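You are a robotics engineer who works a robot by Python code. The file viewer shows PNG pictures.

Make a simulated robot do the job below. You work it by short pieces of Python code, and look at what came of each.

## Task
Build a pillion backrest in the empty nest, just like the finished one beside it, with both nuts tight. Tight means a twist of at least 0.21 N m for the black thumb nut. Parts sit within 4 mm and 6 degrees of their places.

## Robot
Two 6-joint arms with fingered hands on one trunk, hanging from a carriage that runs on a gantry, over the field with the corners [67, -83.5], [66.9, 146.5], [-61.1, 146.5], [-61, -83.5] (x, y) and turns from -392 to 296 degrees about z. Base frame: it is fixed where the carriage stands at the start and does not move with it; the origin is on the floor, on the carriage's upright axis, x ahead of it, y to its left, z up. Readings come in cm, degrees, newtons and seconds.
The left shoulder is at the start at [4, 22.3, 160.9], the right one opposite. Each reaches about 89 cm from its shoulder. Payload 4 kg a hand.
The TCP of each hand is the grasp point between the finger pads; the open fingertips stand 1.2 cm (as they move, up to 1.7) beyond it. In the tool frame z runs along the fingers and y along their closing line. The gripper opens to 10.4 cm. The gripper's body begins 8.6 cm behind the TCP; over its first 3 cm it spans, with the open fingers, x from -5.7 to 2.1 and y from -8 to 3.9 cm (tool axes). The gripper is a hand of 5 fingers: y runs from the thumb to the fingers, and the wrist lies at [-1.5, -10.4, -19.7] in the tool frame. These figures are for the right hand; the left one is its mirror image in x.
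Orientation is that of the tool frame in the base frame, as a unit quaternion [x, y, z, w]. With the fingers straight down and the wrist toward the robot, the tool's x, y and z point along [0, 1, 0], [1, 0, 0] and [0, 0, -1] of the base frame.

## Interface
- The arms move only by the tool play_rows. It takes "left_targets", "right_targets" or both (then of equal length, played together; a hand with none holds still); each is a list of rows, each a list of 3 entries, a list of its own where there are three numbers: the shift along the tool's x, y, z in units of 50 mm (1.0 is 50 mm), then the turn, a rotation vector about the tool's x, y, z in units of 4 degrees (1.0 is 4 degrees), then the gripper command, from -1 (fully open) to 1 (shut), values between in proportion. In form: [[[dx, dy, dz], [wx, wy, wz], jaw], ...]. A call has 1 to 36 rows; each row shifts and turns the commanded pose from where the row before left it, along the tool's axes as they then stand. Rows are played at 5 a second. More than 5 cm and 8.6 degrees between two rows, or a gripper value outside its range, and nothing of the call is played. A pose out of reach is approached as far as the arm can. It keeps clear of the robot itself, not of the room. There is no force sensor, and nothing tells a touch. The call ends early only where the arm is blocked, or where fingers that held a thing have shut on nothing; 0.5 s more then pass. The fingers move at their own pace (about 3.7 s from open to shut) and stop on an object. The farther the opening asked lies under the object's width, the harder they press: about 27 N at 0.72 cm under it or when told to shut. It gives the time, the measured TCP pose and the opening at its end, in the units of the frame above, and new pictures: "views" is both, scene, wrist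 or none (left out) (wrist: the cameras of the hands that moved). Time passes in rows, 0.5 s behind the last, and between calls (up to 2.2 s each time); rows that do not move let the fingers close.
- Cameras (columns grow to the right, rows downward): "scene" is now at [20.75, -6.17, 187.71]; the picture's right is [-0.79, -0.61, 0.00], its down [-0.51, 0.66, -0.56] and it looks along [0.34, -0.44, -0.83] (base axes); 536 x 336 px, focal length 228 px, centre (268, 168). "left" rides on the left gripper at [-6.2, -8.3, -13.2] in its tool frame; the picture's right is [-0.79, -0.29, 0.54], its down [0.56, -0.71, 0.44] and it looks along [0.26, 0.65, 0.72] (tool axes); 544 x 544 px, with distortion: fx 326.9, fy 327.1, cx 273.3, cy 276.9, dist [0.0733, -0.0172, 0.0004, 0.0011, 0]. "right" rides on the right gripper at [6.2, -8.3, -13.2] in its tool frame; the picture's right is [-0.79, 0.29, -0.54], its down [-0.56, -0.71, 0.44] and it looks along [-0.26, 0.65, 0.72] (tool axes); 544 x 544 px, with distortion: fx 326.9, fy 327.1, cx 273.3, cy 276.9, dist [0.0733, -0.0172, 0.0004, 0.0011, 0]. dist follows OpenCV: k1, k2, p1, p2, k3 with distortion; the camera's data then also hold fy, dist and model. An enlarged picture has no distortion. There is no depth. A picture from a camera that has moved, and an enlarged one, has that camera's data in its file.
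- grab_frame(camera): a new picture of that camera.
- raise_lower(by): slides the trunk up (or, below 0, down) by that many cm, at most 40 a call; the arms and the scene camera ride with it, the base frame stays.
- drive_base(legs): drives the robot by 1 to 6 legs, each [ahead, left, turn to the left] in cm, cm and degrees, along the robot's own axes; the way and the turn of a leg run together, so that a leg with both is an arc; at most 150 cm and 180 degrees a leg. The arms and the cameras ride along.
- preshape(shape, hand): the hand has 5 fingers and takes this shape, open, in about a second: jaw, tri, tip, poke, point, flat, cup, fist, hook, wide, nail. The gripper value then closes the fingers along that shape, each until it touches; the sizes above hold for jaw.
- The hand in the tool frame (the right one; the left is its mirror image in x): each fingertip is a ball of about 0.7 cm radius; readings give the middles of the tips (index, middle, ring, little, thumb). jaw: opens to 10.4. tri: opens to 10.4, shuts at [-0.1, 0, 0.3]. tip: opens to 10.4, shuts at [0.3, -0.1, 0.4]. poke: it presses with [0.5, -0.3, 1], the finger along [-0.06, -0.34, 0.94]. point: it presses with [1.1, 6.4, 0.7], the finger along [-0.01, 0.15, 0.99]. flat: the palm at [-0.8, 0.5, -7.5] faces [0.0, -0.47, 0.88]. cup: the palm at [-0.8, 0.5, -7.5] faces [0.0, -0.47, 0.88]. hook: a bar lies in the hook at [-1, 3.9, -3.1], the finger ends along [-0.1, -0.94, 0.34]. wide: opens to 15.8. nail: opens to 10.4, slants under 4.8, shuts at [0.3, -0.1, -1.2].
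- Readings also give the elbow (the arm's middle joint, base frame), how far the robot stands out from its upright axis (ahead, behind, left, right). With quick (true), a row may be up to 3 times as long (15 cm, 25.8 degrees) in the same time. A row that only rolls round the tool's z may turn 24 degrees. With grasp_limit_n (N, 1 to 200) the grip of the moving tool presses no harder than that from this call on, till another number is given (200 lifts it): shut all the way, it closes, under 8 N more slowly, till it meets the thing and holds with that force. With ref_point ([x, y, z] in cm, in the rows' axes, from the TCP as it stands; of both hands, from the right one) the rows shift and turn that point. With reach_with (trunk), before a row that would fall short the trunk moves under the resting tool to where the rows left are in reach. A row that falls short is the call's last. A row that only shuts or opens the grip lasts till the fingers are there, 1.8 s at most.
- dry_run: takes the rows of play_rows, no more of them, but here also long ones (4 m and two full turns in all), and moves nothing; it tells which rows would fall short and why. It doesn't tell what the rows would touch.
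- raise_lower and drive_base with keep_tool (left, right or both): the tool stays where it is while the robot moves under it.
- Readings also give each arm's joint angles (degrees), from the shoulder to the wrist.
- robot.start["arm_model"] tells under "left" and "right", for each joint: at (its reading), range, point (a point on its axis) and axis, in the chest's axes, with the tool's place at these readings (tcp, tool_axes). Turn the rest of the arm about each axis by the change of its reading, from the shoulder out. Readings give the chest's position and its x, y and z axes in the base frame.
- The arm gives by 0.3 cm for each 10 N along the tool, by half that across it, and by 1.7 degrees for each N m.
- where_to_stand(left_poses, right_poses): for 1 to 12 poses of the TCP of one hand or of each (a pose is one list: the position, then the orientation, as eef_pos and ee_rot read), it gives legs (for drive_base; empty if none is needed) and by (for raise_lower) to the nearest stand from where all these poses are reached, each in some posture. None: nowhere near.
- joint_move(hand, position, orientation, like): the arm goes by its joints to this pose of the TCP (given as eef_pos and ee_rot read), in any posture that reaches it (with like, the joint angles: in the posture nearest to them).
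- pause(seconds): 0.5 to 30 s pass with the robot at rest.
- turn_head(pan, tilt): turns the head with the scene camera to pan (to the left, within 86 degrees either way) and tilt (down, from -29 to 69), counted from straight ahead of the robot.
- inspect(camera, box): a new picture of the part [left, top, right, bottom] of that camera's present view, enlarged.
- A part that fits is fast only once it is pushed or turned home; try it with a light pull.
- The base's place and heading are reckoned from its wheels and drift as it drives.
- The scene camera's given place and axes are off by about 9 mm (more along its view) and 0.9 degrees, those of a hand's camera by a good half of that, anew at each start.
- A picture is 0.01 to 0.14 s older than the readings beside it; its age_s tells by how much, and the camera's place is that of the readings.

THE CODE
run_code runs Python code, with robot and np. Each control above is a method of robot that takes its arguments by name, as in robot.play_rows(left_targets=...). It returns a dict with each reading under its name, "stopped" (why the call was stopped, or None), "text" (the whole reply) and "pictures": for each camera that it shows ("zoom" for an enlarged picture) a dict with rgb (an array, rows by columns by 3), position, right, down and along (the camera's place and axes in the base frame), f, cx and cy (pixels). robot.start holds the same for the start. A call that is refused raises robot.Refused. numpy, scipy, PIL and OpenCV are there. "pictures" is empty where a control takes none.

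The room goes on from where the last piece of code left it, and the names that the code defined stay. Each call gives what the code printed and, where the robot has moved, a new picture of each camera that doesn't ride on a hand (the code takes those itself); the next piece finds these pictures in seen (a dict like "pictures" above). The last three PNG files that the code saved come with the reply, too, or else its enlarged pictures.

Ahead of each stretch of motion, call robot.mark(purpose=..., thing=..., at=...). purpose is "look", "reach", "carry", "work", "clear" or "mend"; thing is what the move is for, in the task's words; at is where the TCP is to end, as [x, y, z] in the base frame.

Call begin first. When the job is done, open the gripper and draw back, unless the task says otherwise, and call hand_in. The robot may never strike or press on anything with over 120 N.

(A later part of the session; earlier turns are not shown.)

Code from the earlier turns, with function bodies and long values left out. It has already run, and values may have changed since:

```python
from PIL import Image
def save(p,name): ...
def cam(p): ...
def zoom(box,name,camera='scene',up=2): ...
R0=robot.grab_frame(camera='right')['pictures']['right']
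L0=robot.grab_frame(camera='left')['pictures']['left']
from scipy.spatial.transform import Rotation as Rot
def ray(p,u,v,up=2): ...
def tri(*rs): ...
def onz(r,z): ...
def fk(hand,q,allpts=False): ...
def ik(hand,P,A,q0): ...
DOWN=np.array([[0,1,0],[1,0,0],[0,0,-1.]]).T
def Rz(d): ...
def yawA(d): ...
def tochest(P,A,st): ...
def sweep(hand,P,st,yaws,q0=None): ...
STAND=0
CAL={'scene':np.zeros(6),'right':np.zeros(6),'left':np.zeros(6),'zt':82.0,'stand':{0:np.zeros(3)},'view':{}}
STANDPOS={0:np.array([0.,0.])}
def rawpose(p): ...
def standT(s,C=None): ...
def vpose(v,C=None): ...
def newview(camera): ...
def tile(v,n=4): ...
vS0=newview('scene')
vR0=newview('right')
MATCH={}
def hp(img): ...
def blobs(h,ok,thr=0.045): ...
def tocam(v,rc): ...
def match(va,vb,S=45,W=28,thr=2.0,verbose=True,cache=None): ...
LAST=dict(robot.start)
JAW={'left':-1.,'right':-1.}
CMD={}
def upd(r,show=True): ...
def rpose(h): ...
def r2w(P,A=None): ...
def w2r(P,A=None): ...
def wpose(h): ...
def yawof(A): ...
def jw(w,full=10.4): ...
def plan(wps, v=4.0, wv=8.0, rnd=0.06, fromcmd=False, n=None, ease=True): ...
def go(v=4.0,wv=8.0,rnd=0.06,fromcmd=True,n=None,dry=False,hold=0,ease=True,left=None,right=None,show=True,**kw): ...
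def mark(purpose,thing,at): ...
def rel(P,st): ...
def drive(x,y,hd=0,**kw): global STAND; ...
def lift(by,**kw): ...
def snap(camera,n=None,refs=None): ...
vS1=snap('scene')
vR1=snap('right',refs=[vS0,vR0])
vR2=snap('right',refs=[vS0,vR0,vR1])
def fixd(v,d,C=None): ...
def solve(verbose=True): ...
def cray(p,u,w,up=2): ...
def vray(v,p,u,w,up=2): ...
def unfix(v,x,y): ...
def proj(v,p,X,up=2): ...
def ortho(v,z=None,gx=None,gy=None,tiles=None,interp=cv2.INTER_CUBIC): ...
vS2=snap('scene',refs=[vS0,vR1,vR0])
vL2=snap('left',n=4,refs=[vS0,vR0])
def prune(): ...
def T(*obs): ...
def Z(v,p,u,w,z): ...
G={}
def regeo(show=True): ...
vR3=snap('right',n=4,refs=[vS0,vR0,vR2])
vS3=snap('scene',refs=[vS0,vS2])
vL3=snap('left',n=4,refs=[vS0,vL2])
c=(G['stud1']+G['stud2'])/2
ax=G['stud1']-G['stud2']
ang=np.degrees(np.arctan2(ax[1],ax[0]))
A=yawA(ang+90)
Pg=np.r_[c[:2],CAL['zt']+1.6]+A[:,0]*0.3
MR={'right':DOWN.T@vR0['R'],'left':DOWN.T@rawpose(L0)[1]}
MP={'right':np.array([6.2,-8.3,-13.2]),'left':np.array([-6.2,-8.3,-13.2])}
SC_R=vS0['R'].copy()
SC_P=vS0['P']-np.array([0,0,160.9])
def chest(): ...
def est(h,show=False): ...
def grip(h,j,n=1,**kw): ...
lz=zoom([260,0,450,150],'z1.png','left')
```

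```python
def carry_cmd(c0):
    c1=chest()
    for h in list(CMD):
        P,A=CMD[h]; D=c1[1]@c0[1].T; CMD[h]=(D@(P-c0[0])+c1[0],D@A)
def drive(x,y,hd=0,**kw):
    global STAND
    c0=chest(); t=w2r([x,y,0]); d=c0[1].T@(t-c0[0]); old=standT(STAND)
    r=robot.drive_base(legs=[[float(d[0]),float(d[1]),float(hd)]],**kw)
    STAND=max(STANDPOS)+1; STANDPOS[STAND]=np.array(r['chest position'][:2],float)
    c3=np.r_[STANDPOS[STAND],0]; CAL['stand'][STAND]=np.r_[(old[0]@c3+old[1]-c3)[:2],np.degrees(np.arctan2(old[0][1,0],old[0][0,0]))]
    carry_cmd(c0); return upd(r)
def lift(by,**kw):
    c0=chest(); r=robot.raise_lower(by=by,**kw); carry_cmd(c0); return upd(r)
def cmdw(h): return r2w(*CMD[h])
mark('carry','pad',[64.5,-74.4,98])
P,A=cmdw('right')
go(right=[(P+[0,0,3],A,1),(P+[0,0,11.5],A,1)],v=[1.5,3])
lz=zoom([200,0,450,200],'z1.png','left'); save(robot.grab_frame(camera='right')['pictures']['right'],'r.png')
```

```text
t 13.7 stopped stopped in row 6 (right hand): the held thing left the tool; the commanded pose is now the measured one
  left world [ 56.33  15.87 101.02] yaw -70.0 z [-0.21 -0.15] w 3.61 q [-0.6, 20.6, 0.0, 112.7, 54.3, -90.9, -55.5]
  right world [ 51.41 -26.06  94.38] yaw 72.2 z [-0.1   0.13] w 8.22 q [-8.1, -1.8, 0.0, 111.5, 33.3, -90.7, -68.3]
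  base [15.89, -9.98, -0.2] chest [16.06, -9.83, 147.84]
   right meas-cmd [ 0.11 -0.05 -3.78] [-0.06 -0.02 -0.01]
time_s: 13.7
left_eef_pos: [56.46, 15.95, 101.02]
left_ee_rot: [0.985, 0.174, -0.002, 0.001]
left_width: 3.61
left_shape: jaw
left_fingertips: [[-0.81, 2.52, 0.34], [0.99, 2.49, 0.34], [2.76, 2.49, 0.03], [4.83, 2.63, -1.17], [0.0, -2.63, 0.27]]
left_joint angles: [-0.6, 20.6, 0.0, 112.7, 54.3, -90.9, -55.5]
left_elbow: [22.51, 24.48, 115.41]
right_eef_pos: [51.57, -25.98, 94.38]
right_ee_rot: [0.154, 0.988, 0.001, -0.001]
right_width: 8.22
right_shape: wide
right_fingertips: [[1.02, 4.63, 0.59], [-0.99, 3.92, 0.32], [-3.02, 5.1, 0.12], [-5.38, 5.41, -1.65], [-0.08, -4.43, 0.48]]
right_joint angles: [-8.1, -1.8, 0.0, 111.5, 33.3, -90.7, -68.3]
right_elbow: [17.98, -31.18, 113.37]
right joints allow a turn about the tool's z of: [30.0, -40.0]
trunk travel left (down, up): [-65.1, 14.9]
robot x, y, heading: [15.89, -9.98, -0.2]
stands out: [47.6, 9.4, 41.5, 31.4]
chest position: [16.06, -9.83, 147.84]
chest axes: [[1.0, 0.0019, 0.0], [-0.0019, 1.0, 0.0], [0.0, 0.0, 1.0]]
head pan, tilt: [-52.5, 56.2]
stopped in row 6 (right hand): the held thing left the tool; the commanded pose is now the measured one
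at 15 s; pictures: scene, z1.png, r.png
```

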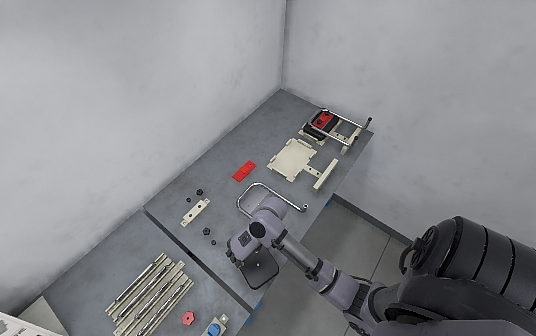

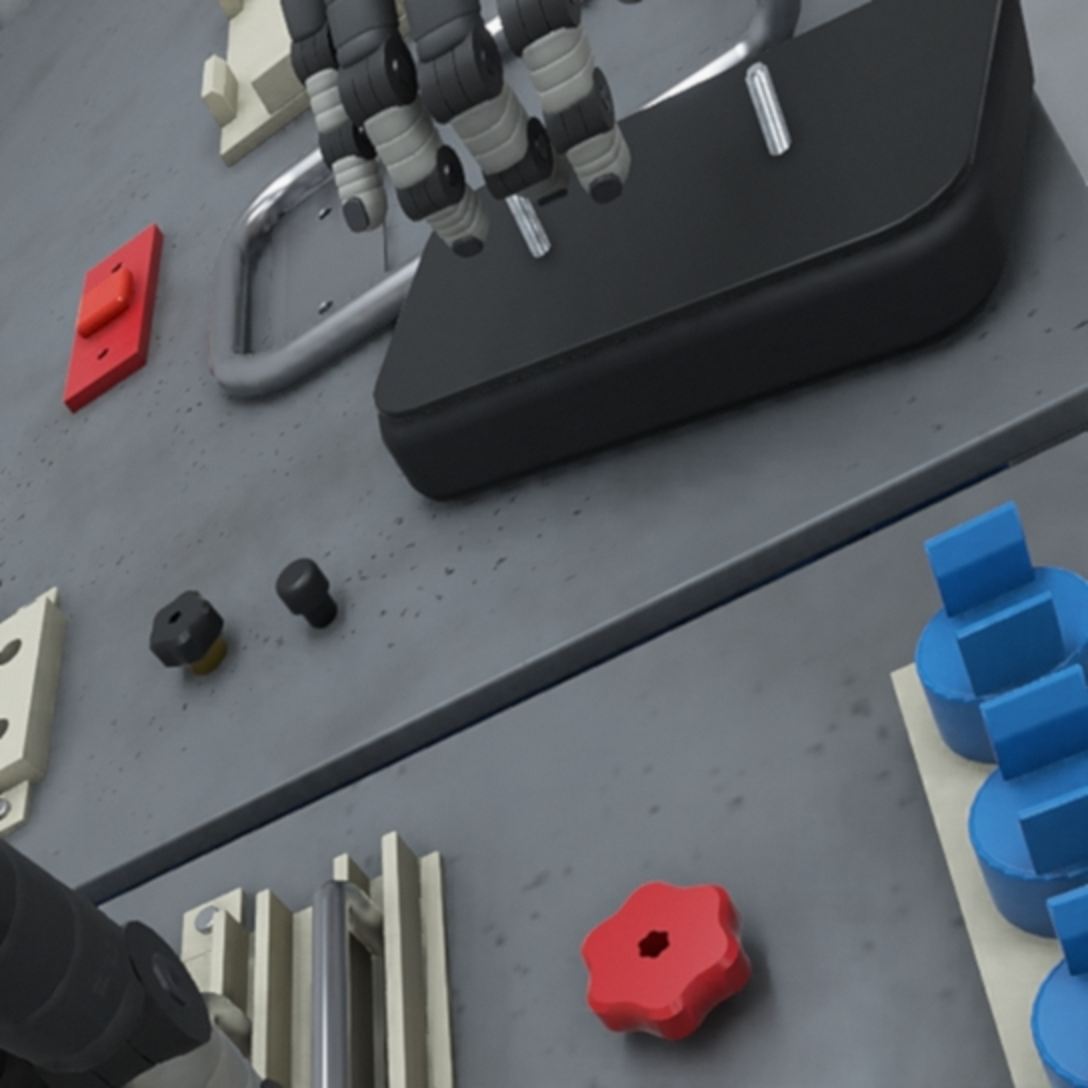

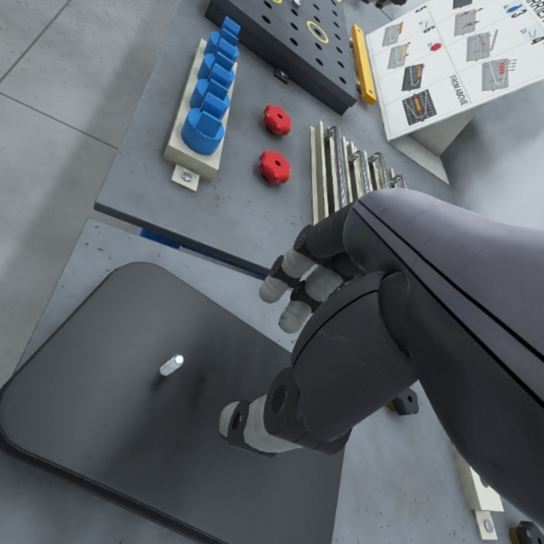

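```python
def onplane(r,P0,n): o,d=r; return o+d*((P0-o)@n)/(d@n)
lz_old=robot.inspect(camera='left',box=[260,0,450,150])['pictures']['zoom']
Pt,At=r2w(np.array([51.58,-25.78,86.8]),yawA(72.2))
for uv in[(538,357),(570,488)]:
    print('index',At.T@(onplane(vray(vL3,lz_old,*uv),Pt+At[:,0]*2.1,At[:,0])-Pt))
print('tip',At.T@(onplane(vray(vL3,lz_old,559,570),Pt+At[:,0]*1.22,At[:,0])-Pt))
def toolray(h,p,u,w,up):
    c=CAL[h]; Rm=MR[h]@Rot.from_rotvec(np.radians(c[3:])).as_matrix(); d=Rm@cray(p,u,w,up); return MP[h]+MR[h]@c[:3],d/np.linalg.norm(d)
ex=np.array([1.,0,0])
for uv,x in[((275,402),1.2),((227,479),1.0),((211,508),0)]:
    print('thumb',onplane(toolray('right',R0,*uv,1),ex*x,ex))
vR4=newview('right'); r4p=zoom([0,250,290,544],'z1.png','right'); vL4=newview('left'); l4p=zoom([270,0,450,140],'z2.png','left')
```

```text
index [ 2.1   5.13 -4.4 ]
index [ 2.1   6.19 -2.08]
tip [ 1.22  6.29 -0.37]
thumb [ 1.2  -4.6  -4.47]
thumb [ 1.   -6.71 -2.44]
thumb [ 0.   -7.29  0.29]
at 16 s; pictures: z1.png, z2.png
```

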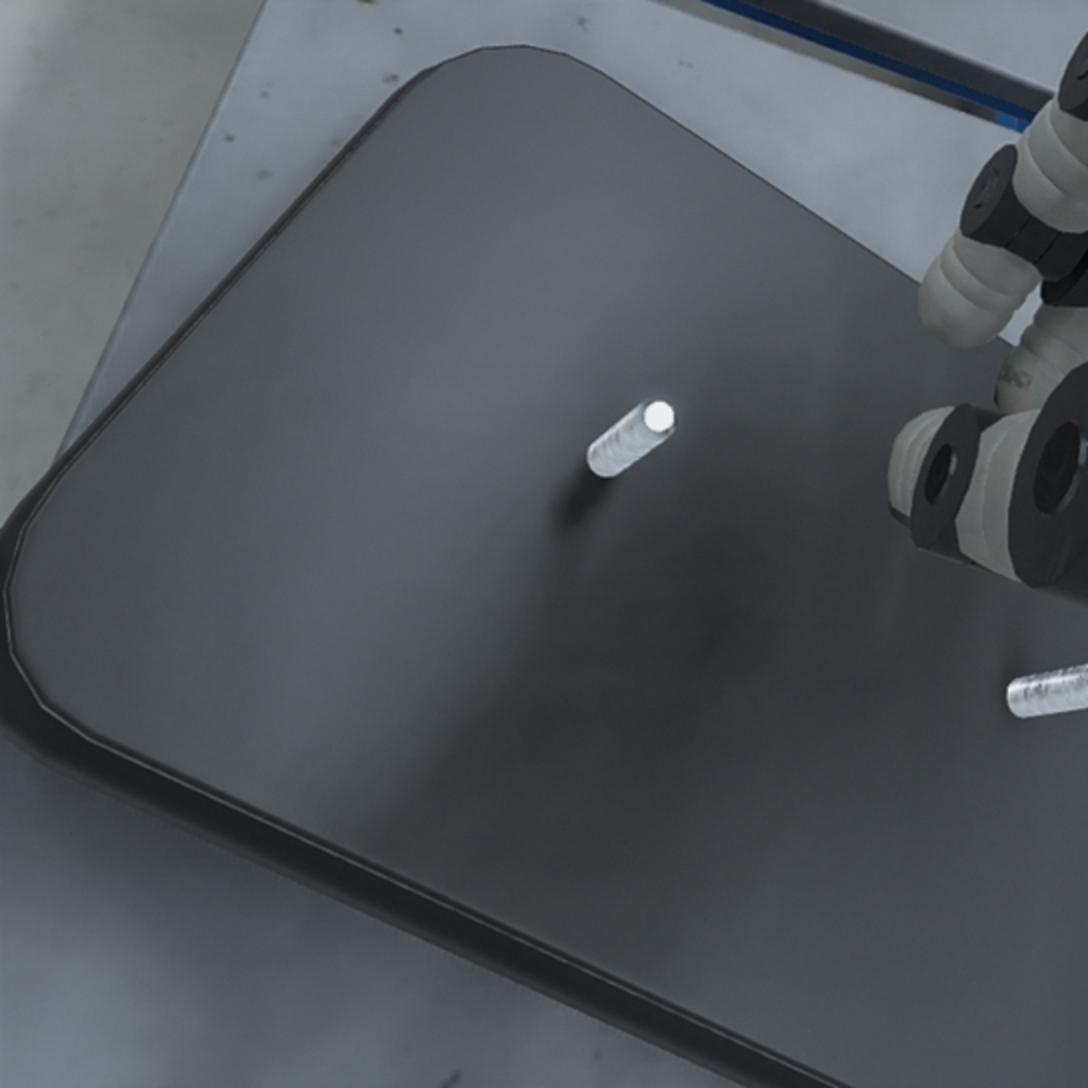

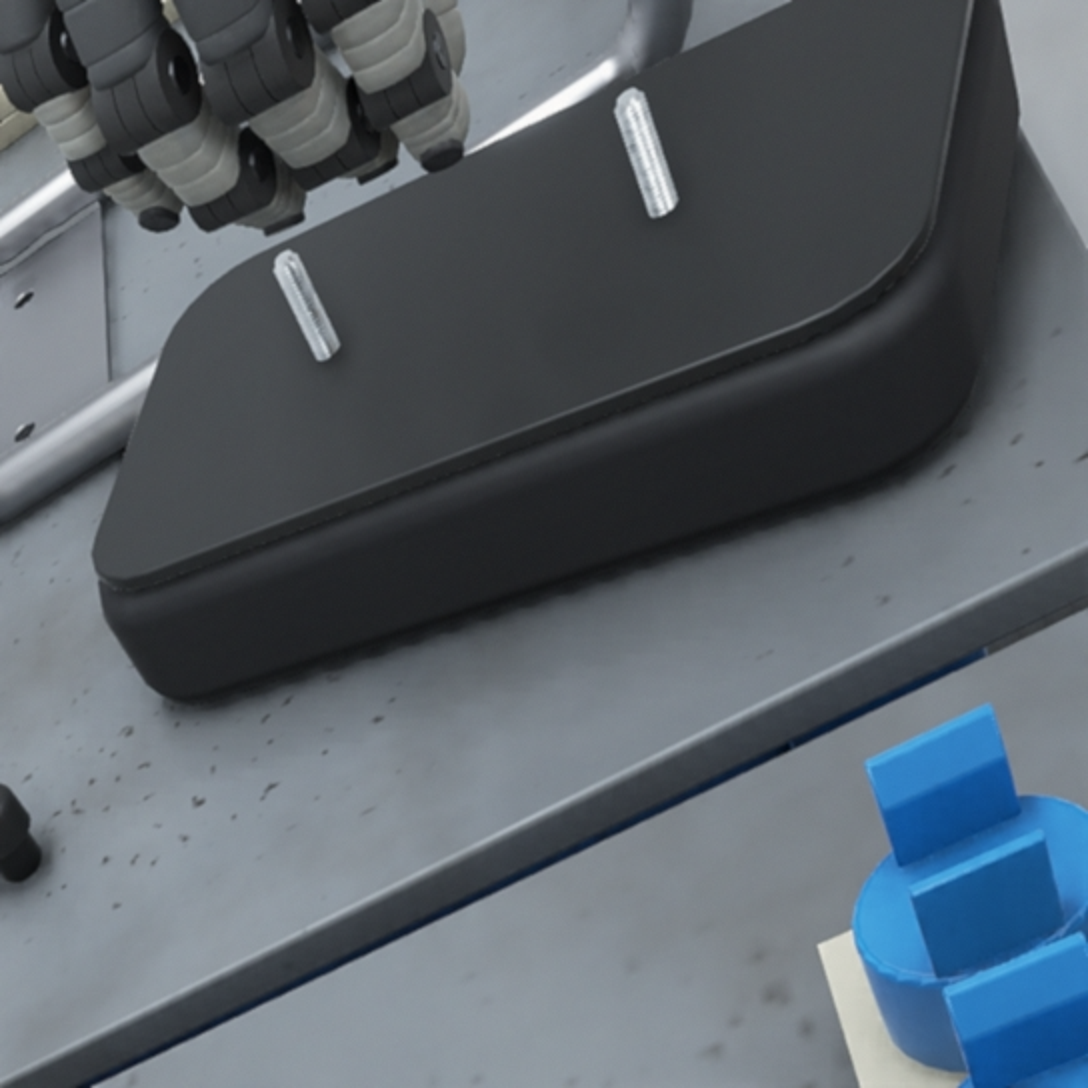

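```python
zs=G['stud1'][2]
s1=Z(vL3,l4p,286,259,zs); s2=Z(vL3,l4p,628,97,zs); print(s1,s2,Z(vR4,r4p,658,416,zs),T((vL3,l4p,628,97),(vR4,r4p,658,416)))
print('old',G['stud1'],G['stud2'],'in grip',Z(vL3,lz_old,639,146,zs))
print('just after',)
lz2=robot.inspect(camera='left',box=[200,0,450,200])['pictures']['zoom']; print(Z(vL3,lz2,756,68,zs))
r=robot.grab_frame(camera='right'); print(r['text'])
l4s=zoom([395,10,455,90],'z2.png','left'); l4t=zoom([272,90,332,140],'z3.png','left')
for n in['z2.png','z3.png']:
    a=np.asarray(Image.open(n)).astype(float); Image.fromarray((255*np.clip(a/140,0,1)**.7).astype(np.uint8)).save(n)
```

```text
[ 54.94 -29.28  91.44] [ 47.48 -26.8   91.44] [ 47.41 -26.93  91.44] (array([ 47.45, -26.91,  91.38]), np.float64(0.03))
old [ 55.65 -27.39  91.44] [ 48.09 -24.96  91.45] in grip [ 48.03 -25.08  91.44]
just after
[ 47.46 -26.83  91.44]
taken
at 16 s; pictures: z2.png, z3.png
```

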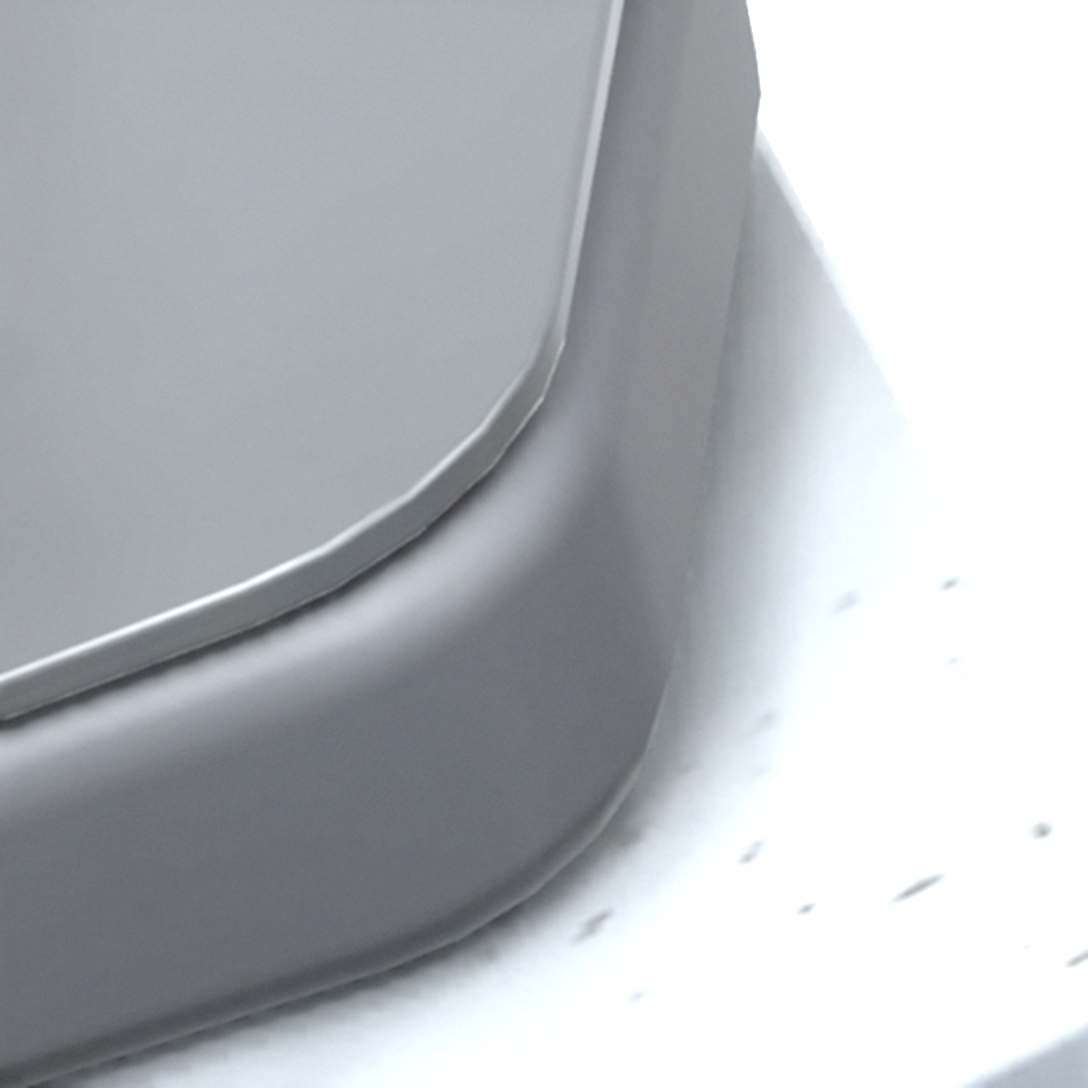

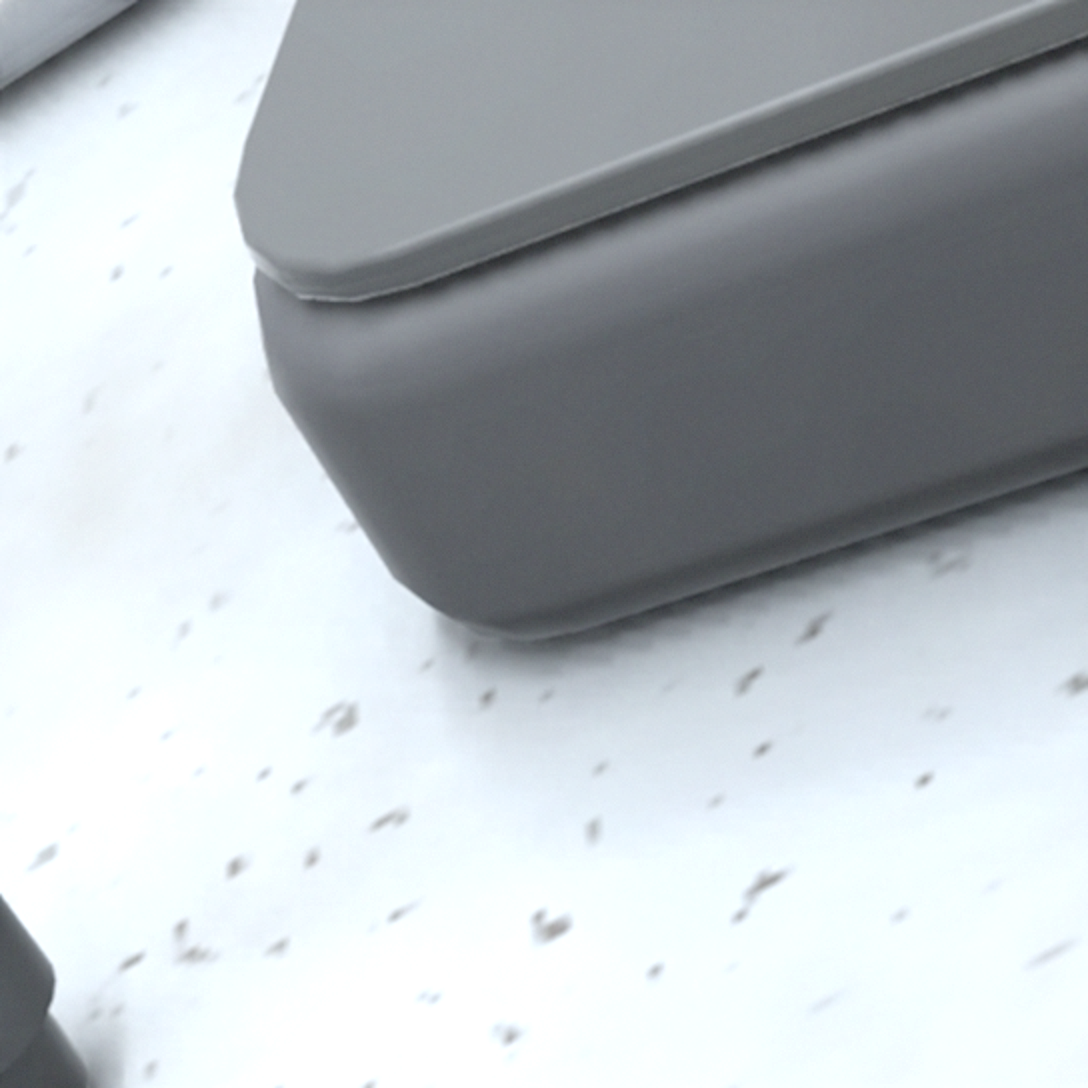

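```python
CMD['right']=est('right')
c=(s1+s2)/2+np.array([-.04,-.08,0]); ax=s1-s2; ang=np.degrees(np.arctan2(ax[1],ax[0]))
A=yawA(ang+90); Pg=np.r_[c[:2],CAL['zt']+2.5]+A[:,0]*0.2-A[:,1]*0.1
mark('mend','pad',Pg)
P0,A0=cmdw('right')
go(right=[(np.r_[Pg[:2],P0[2]-1],A,-0.9)],n=14,show=False); print(LAST['right_width'])
if LAST['right_width']<13.5: grip('right',-0.9)
go(right=[(Pg,A,-0.9)],v=2)
grip('right',1.0)
est('right',True)
lz=zoom([260,0,450,150],'z1.png','left'); rz=zoom([150,370,324,544],'z2.png','right')
```

```text
14.98
t 21.0 stopped None
  left world [ 56.32  15.86 101.01] yaw -70.0 z [-0.21 -0.15] w 3.61 q [-0.6, 20.5, 0.0, 112.7, 54.2, -90.9, -55.6]
  right world [ 50.95 -28.15  87.61] yaw 71.8 z [-0.04 -0.23] w 14.98 q [-8.1, 2.1, 0.0, 99.3, 37.3, -79.8, -74.3]
  base [15.89, -9.98, -0.2] chest [16.06, -9.82, 147.84]
   right meas-cmd [-0.    0.    0.04] [-0.23  0.04  0.12]
t 23.3 None right w 11.83 [[1.28, 6.68, -0.25], [-1.08, 6.63, 0.01], [-3.24, 6.67, -0.33], [-5.49, 5.62, -1.88], [-0.01, -6.39, -0.1]]
    [ 51.11 -27.99  87.79] 71.81 [ 0.11 -0.02]
    [ 51.06 -28.04  87.66] 71.66 [0.19 0.16]
    [ 51.08 -28.17  87.74] 71.79 [ 0.16 -0.07]
    [ 51.11 -28.07  87.57] 71.69 [-0. -0.]
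at 23 s; pictures: scene, z1.png, z2.png
```

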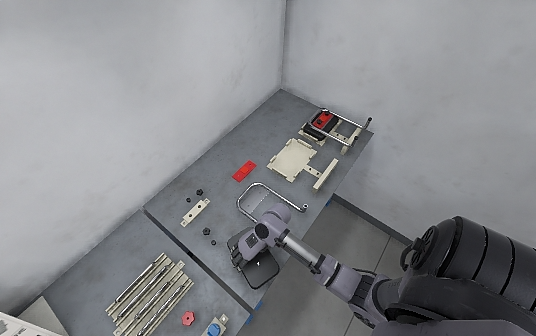

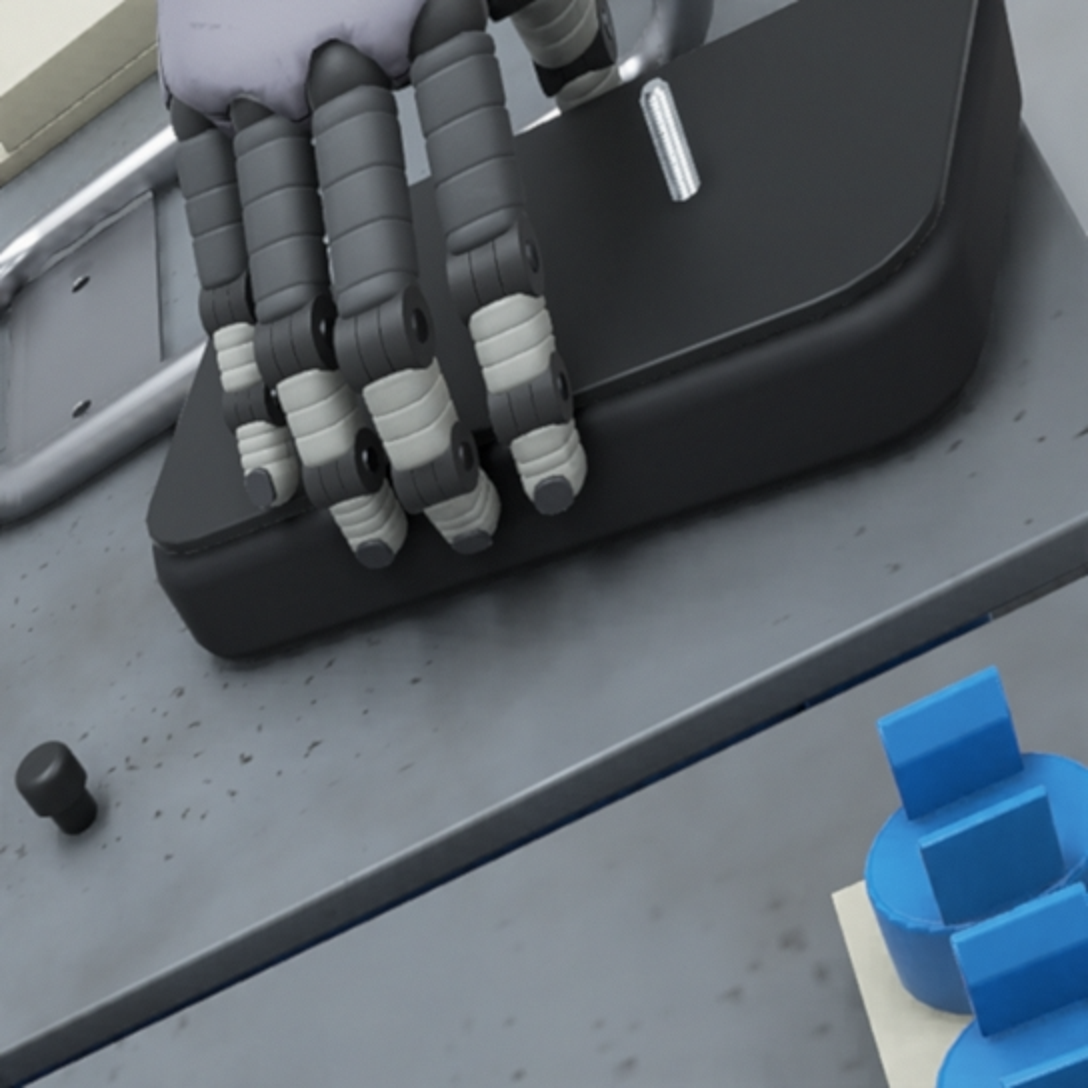

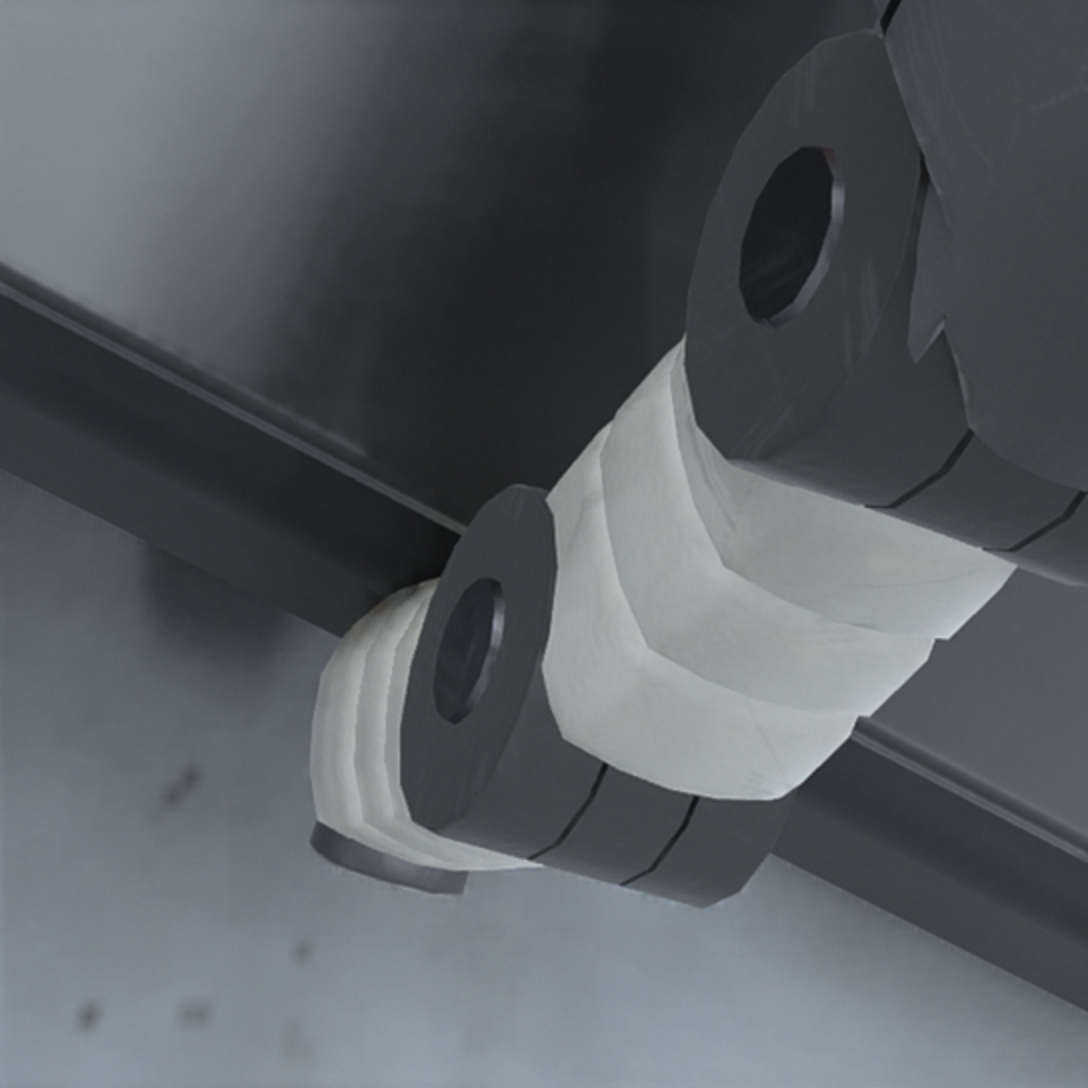

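```python
b0=robot.grab_frame(camera='right')['pictures']['right']
mark('carry','pad',[64.5,-74.4,98])
P,A=cmdw('right')
go(right=[(P+[0,0,2],A,1)],v=0.6); print(LAST['right_fingertips'])
lz=zoom([260,0,450,150],'z1.png','left'); b1=robot.grab_frame(camera='right')['pictures']['right']
Image.fromarray(np.hstack([b0['rgb'],b1['rgb']]).astype(np.uint8)).save('r.png')
```

```text
t 25.2 stopped None
  left world [ 56.3   15.87 101.01] yaw -70.0 z [-0.21 -0.15] w 3.61 q [-0.6, 20.6, 0.0, 112.7, 54.2, -90.9, -55.5]
  right world [ 50.82 -28.17  89.62] yaw 71.8 z [-0.04 -0.23] w 11.6 q [-8.6, 2.2, 0.0, 103.4, 37.0, -82.7, -72.0]
  base [15.89, -9.98, -0.2] chest [16.04, -9.82, 147.84]
   right meas-cmd [-0.13 -0.02  0.05] [-0.23  0.04  0.12]
[[1.28, 6.68, -0.25], [-1.01, 6.62, 0.08], [-3.23, 6.63, -0.39], [-5.46, 5.51, -1.88], [0.03, -6.23, -0.04]]
at 25 s; pictures: scene, z1.png, r.png
```

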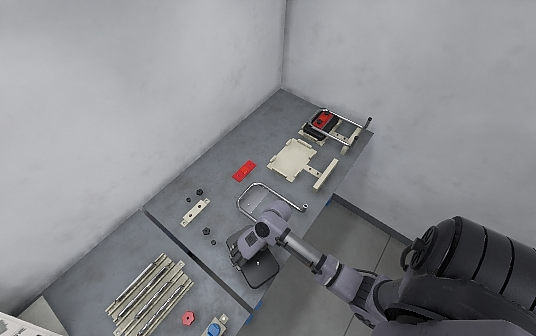

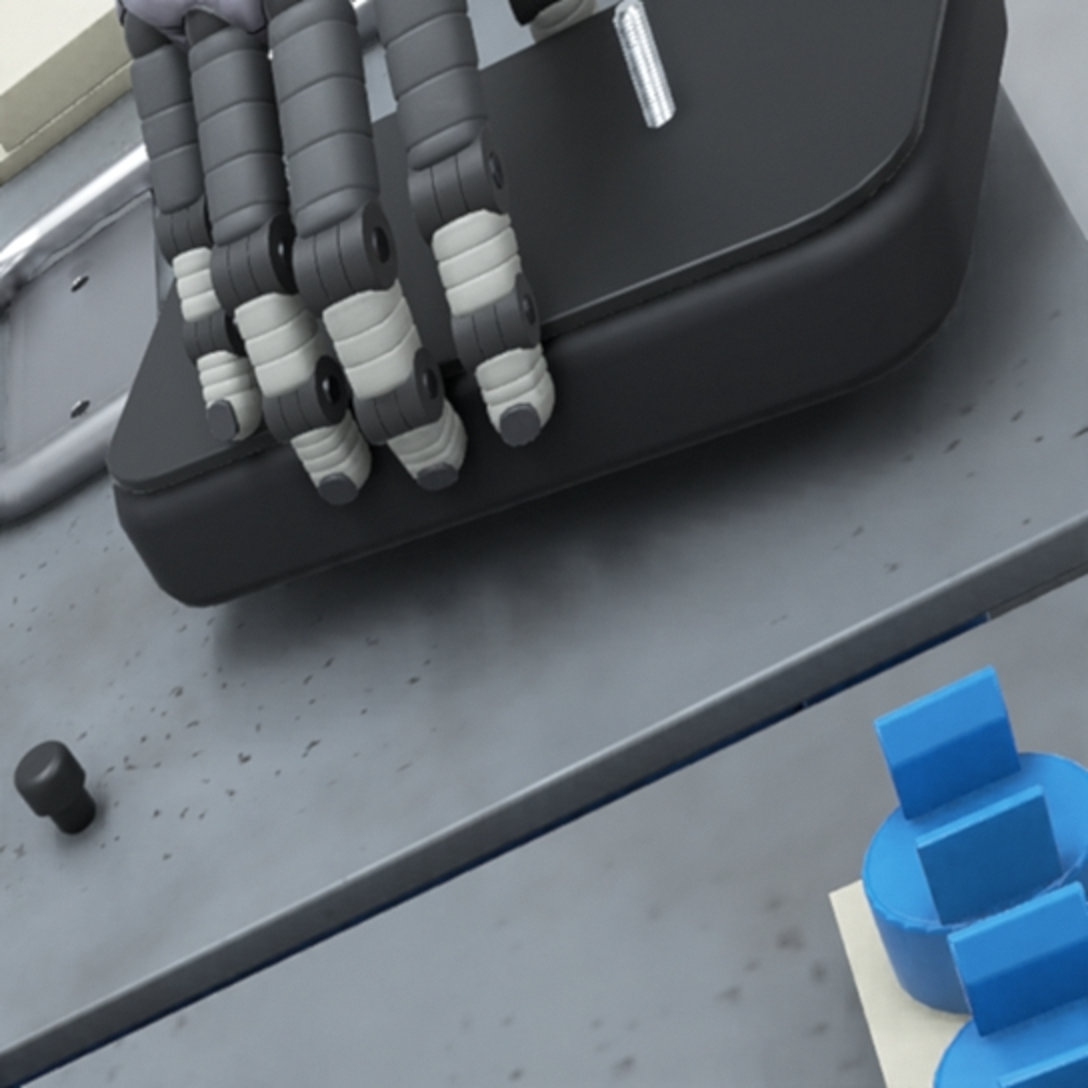

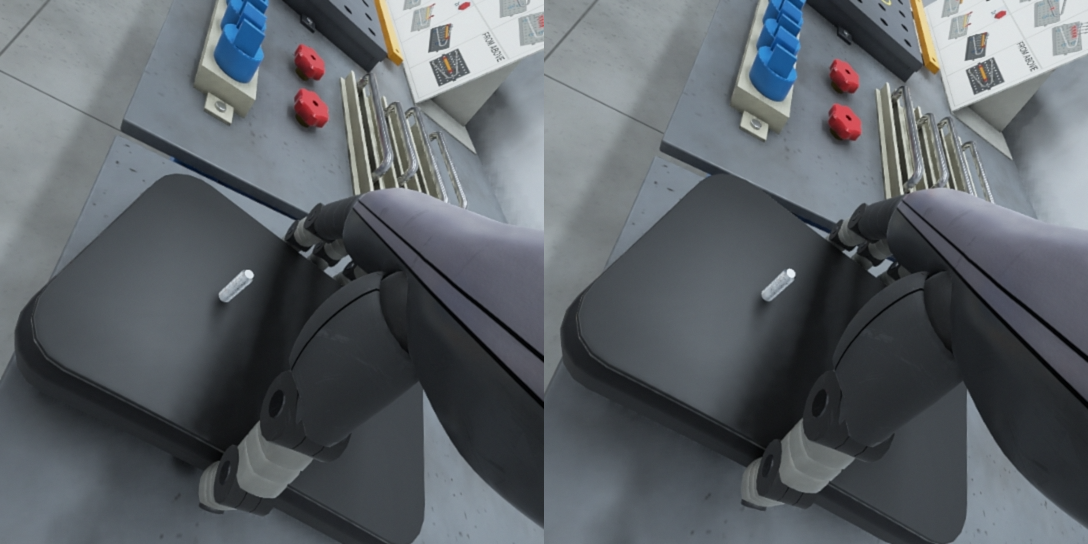

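```python
P,A=cmdw('right')
go(right=[(P+[0.5,0,6.5],A,1),([69.4,-37.3,96.6],yawA(-0.3),1)],v=[2,3],wv=6); print(LAST['right_fingertips'])
b2=robot.grab_frame(camera='right')['pictures']['right']
if LAST['right_width']>11.3 and not LAST['stopped']:
    drive(11,-47)
b3=robot.grab_frame(camera='right')['pictures']['right']
Image.fromarray(np.hstack([b2['rgb'],b3['rgb']]).astype(np.uint8)).save('r.png')
```

```text
t 29.5 stopped None
  left world [ 56.29  15.87 101.  ] yaw -70.0 z [-0.21 -0.15] w 3.61 q [-0.6, 20.6, 0.0, 112.7, 54.2, -90.9, -55.5]
  right world [ 69.43 -37.41  96.79] yaw -0.1 z [ 0.32 -0.16] w 11.59 q [8.5, 0.4, 0.0, 91.1, 0.1, -62.4, 0.3]
  base [15.89, -9.98, -0.2] chest [16.03, -9.82, 147.84]
   right meas-cmd [ 0.03 -0.11  0.19] [-0.16 -0.32  0.18]
[[1.28, 6.68, -0.25], [-0.92, 6.54, 0.03], [-3.18, 6.63, -0.29], [-5.46, 5.51, -1.88], [-0.05, -6.33, -0.11]]
t 32.4 stopped None
  left world [ 51.61 -21.05 100.95] yaw -70.0 z [-0.09 -0.13] w 3.61 q [-0.6, 20.6, 0.0, 112.7, 54.2, -90.9, -55.5]
  right world [ 64.71 -74.18  96.7 ] yaw 0.1 z [ 0.24 -0.24] w 11.59 q [8.5, 0.4, 0.0, 91.0, 0.1, -62.3, 0.2]
  base [11.11, -46.68, 0.4] chest [11.31, -47.02, 147.89]
at 32 s; pictures: scene, r.png
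```

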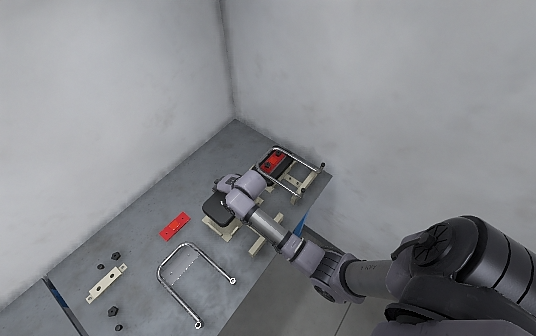

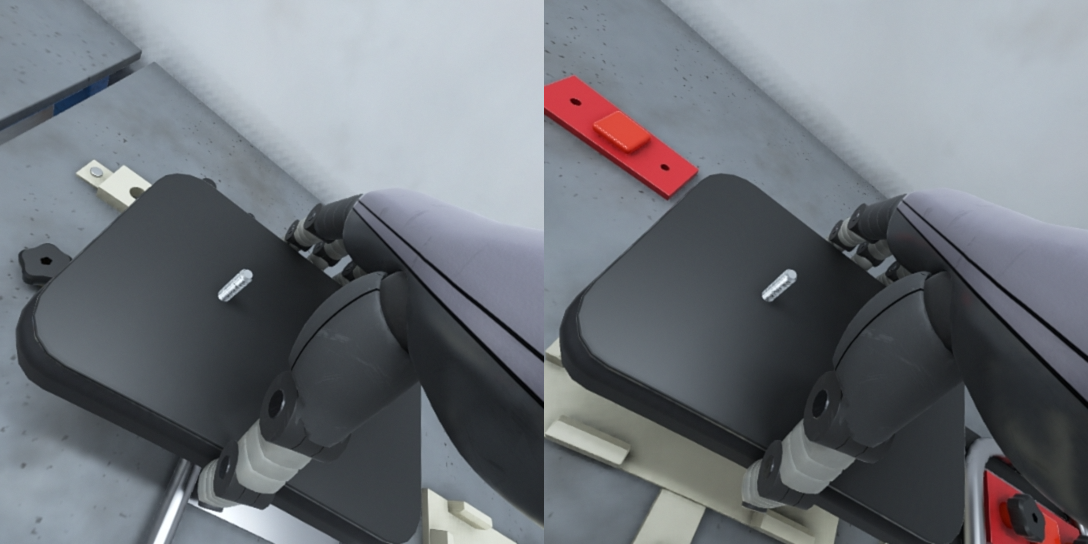

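```python
vS4=snap('scene',refs=[vS0,vS3]); vR5=snap('right',refs=[vS3,vR1]); vL5=snap('left',refs=[vS3,vS4]); solve(0); prune(); solve(2)
save(vL5['full'],'l.png'); s4p=zoom([190,165,290,255],'z1.png'); r5p=zoom([0,160,300,460],'z2.png','right')
```

```text
match 0 12 958 951 mean shift cm [-0.05  0.27]
match 8 12 930 880 mean shift cm [-0.05  0.27]
match 8 13 206 205 mean shift cm [0.   0.03]
match 3 13 115 111 mean shift cm [-0.01  0.05]
match 8 14 298 283 mean shift cm [-0.2   0.33]
match 12 14 299 287 mean shift cm [-0.15  0.06]
(0, 1) 144 rms mm 0.11; (0, 2) 132 rms mm 0.13; (0, 3) 143 rms mm 0.11; (1, 3) 129 rms mm 0.09; (0, 4) 133 rms mm 0.11; (1, 4) 80 rms mm 0.11; (3, 4) 71 rms mm 0.09; (0, 5) 132 rms mm 0.14; (3, 5) 168 rms mm 0.11; (1, 5) 153 rms mm 0.12; (0, 6) 150 rms mm 0.12; (1, 6) 209 rms mm 0.09; (0, 7) 58 rms mm 0.13; (1, 7) 41 rms mm 0.10; (4, 7) 43 rms mm 0.17; (0, 8) 126 rms mm 0.13; (5, 8) 127 rms mm 0.14; (0, 9) 132 rms mm 0.13; (0, 12) 132 rms mm 0.12; (8, 12) 123 rms mm 0.12; (8, 13) 198 rms mm 0.13; (3, 13) 110 rms mm 0.09; (8, 14) 136 rms mm 0.14; (12, 14) 136 rms mm 0.11; cost 305.7
scene [ 0.65  1.57 -0.18  0.28  0.43 -0.07] +- [0.09 0.15 0.24 0.03 0.08 0.11]
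right [ 0.36 -0.18 -0.66 -0.12 -0.34 -0.01] +- [0.14 0.13 0.19 0.08 0.07 0.1 ]
left [ 0.19  0.3   0.21 -0.38  0.    0.06] +- [0.18 0.16 0.22 0.09 0.08 0.11]
zt 84.9 +- 0.26
Kscene [-0.02  0.01  0.   -0.01 -0.  ] +- [0.05 0.03 0.02 0.03 0.04]
Kright [-0.    0.01 -0.01 -0.01 -0.02] +- [0.04 0.03 0.02 0.04 0.03]
Kleft [ 0.   -0.    0.01  0.    0.  ] +- [0.04 0.03 0.02 0.04 0.04]
stand 1 [-0.   -0.01 -0.  ] +- [0.04 0.05 0.02]
stand 2 [-0.04  0.03 -0.  ] +- [0.11 0.08 0.02]
view 12 scene [ 0.   -0.   -0.01  0.   -0.01  0.  ]
view 13 right [ 0.08  0.   -0.   -0.03  0.02 -0.07]
view 14 left [ 0.04  0.07  0.01  0.03  0.01 -0.02]
at 32 s; pictures: l.png, z1.png, z2.png
```

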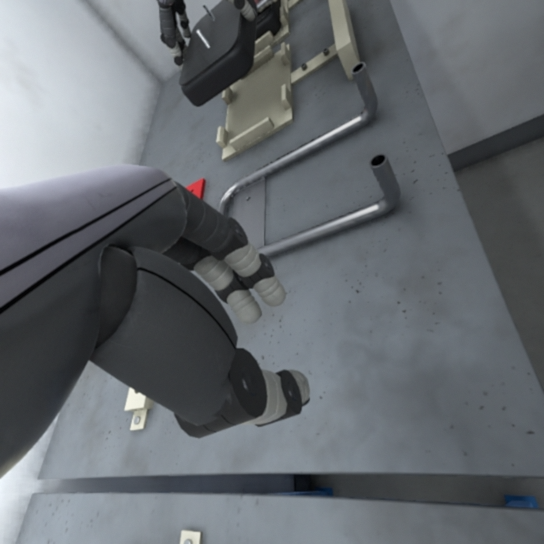

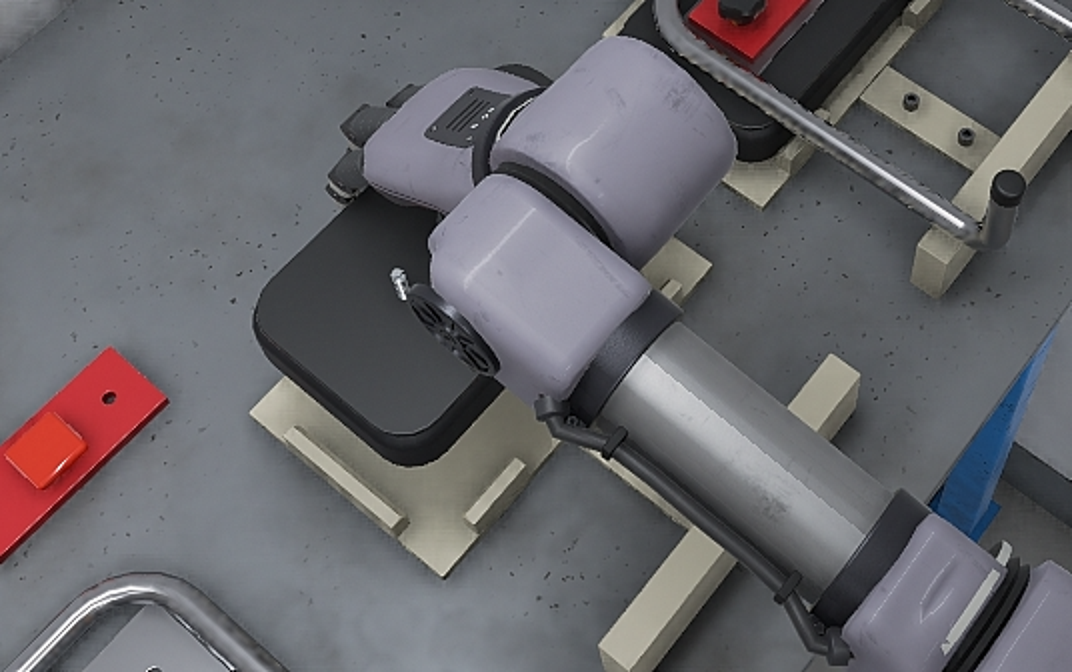

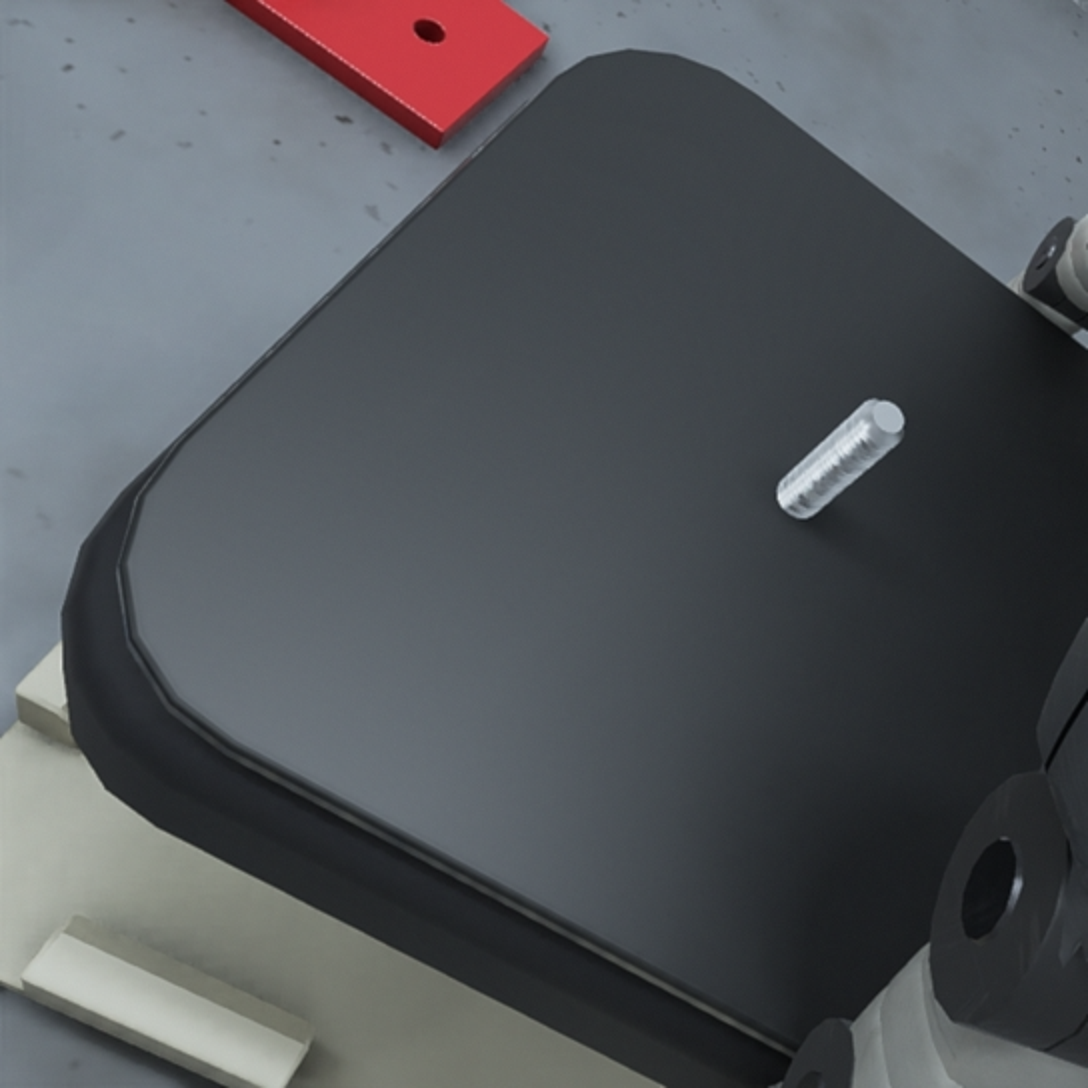

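```python
l5p=zoom([175,0,265,70],'z1.png','left'); l5n=zoom([205,30,335,165],'z2.png','left'); s4h=zoom([150,235,245,335],'z3.png')
```

```text
at 32 s; pictures: z1.png, z2.png, z3.png
```

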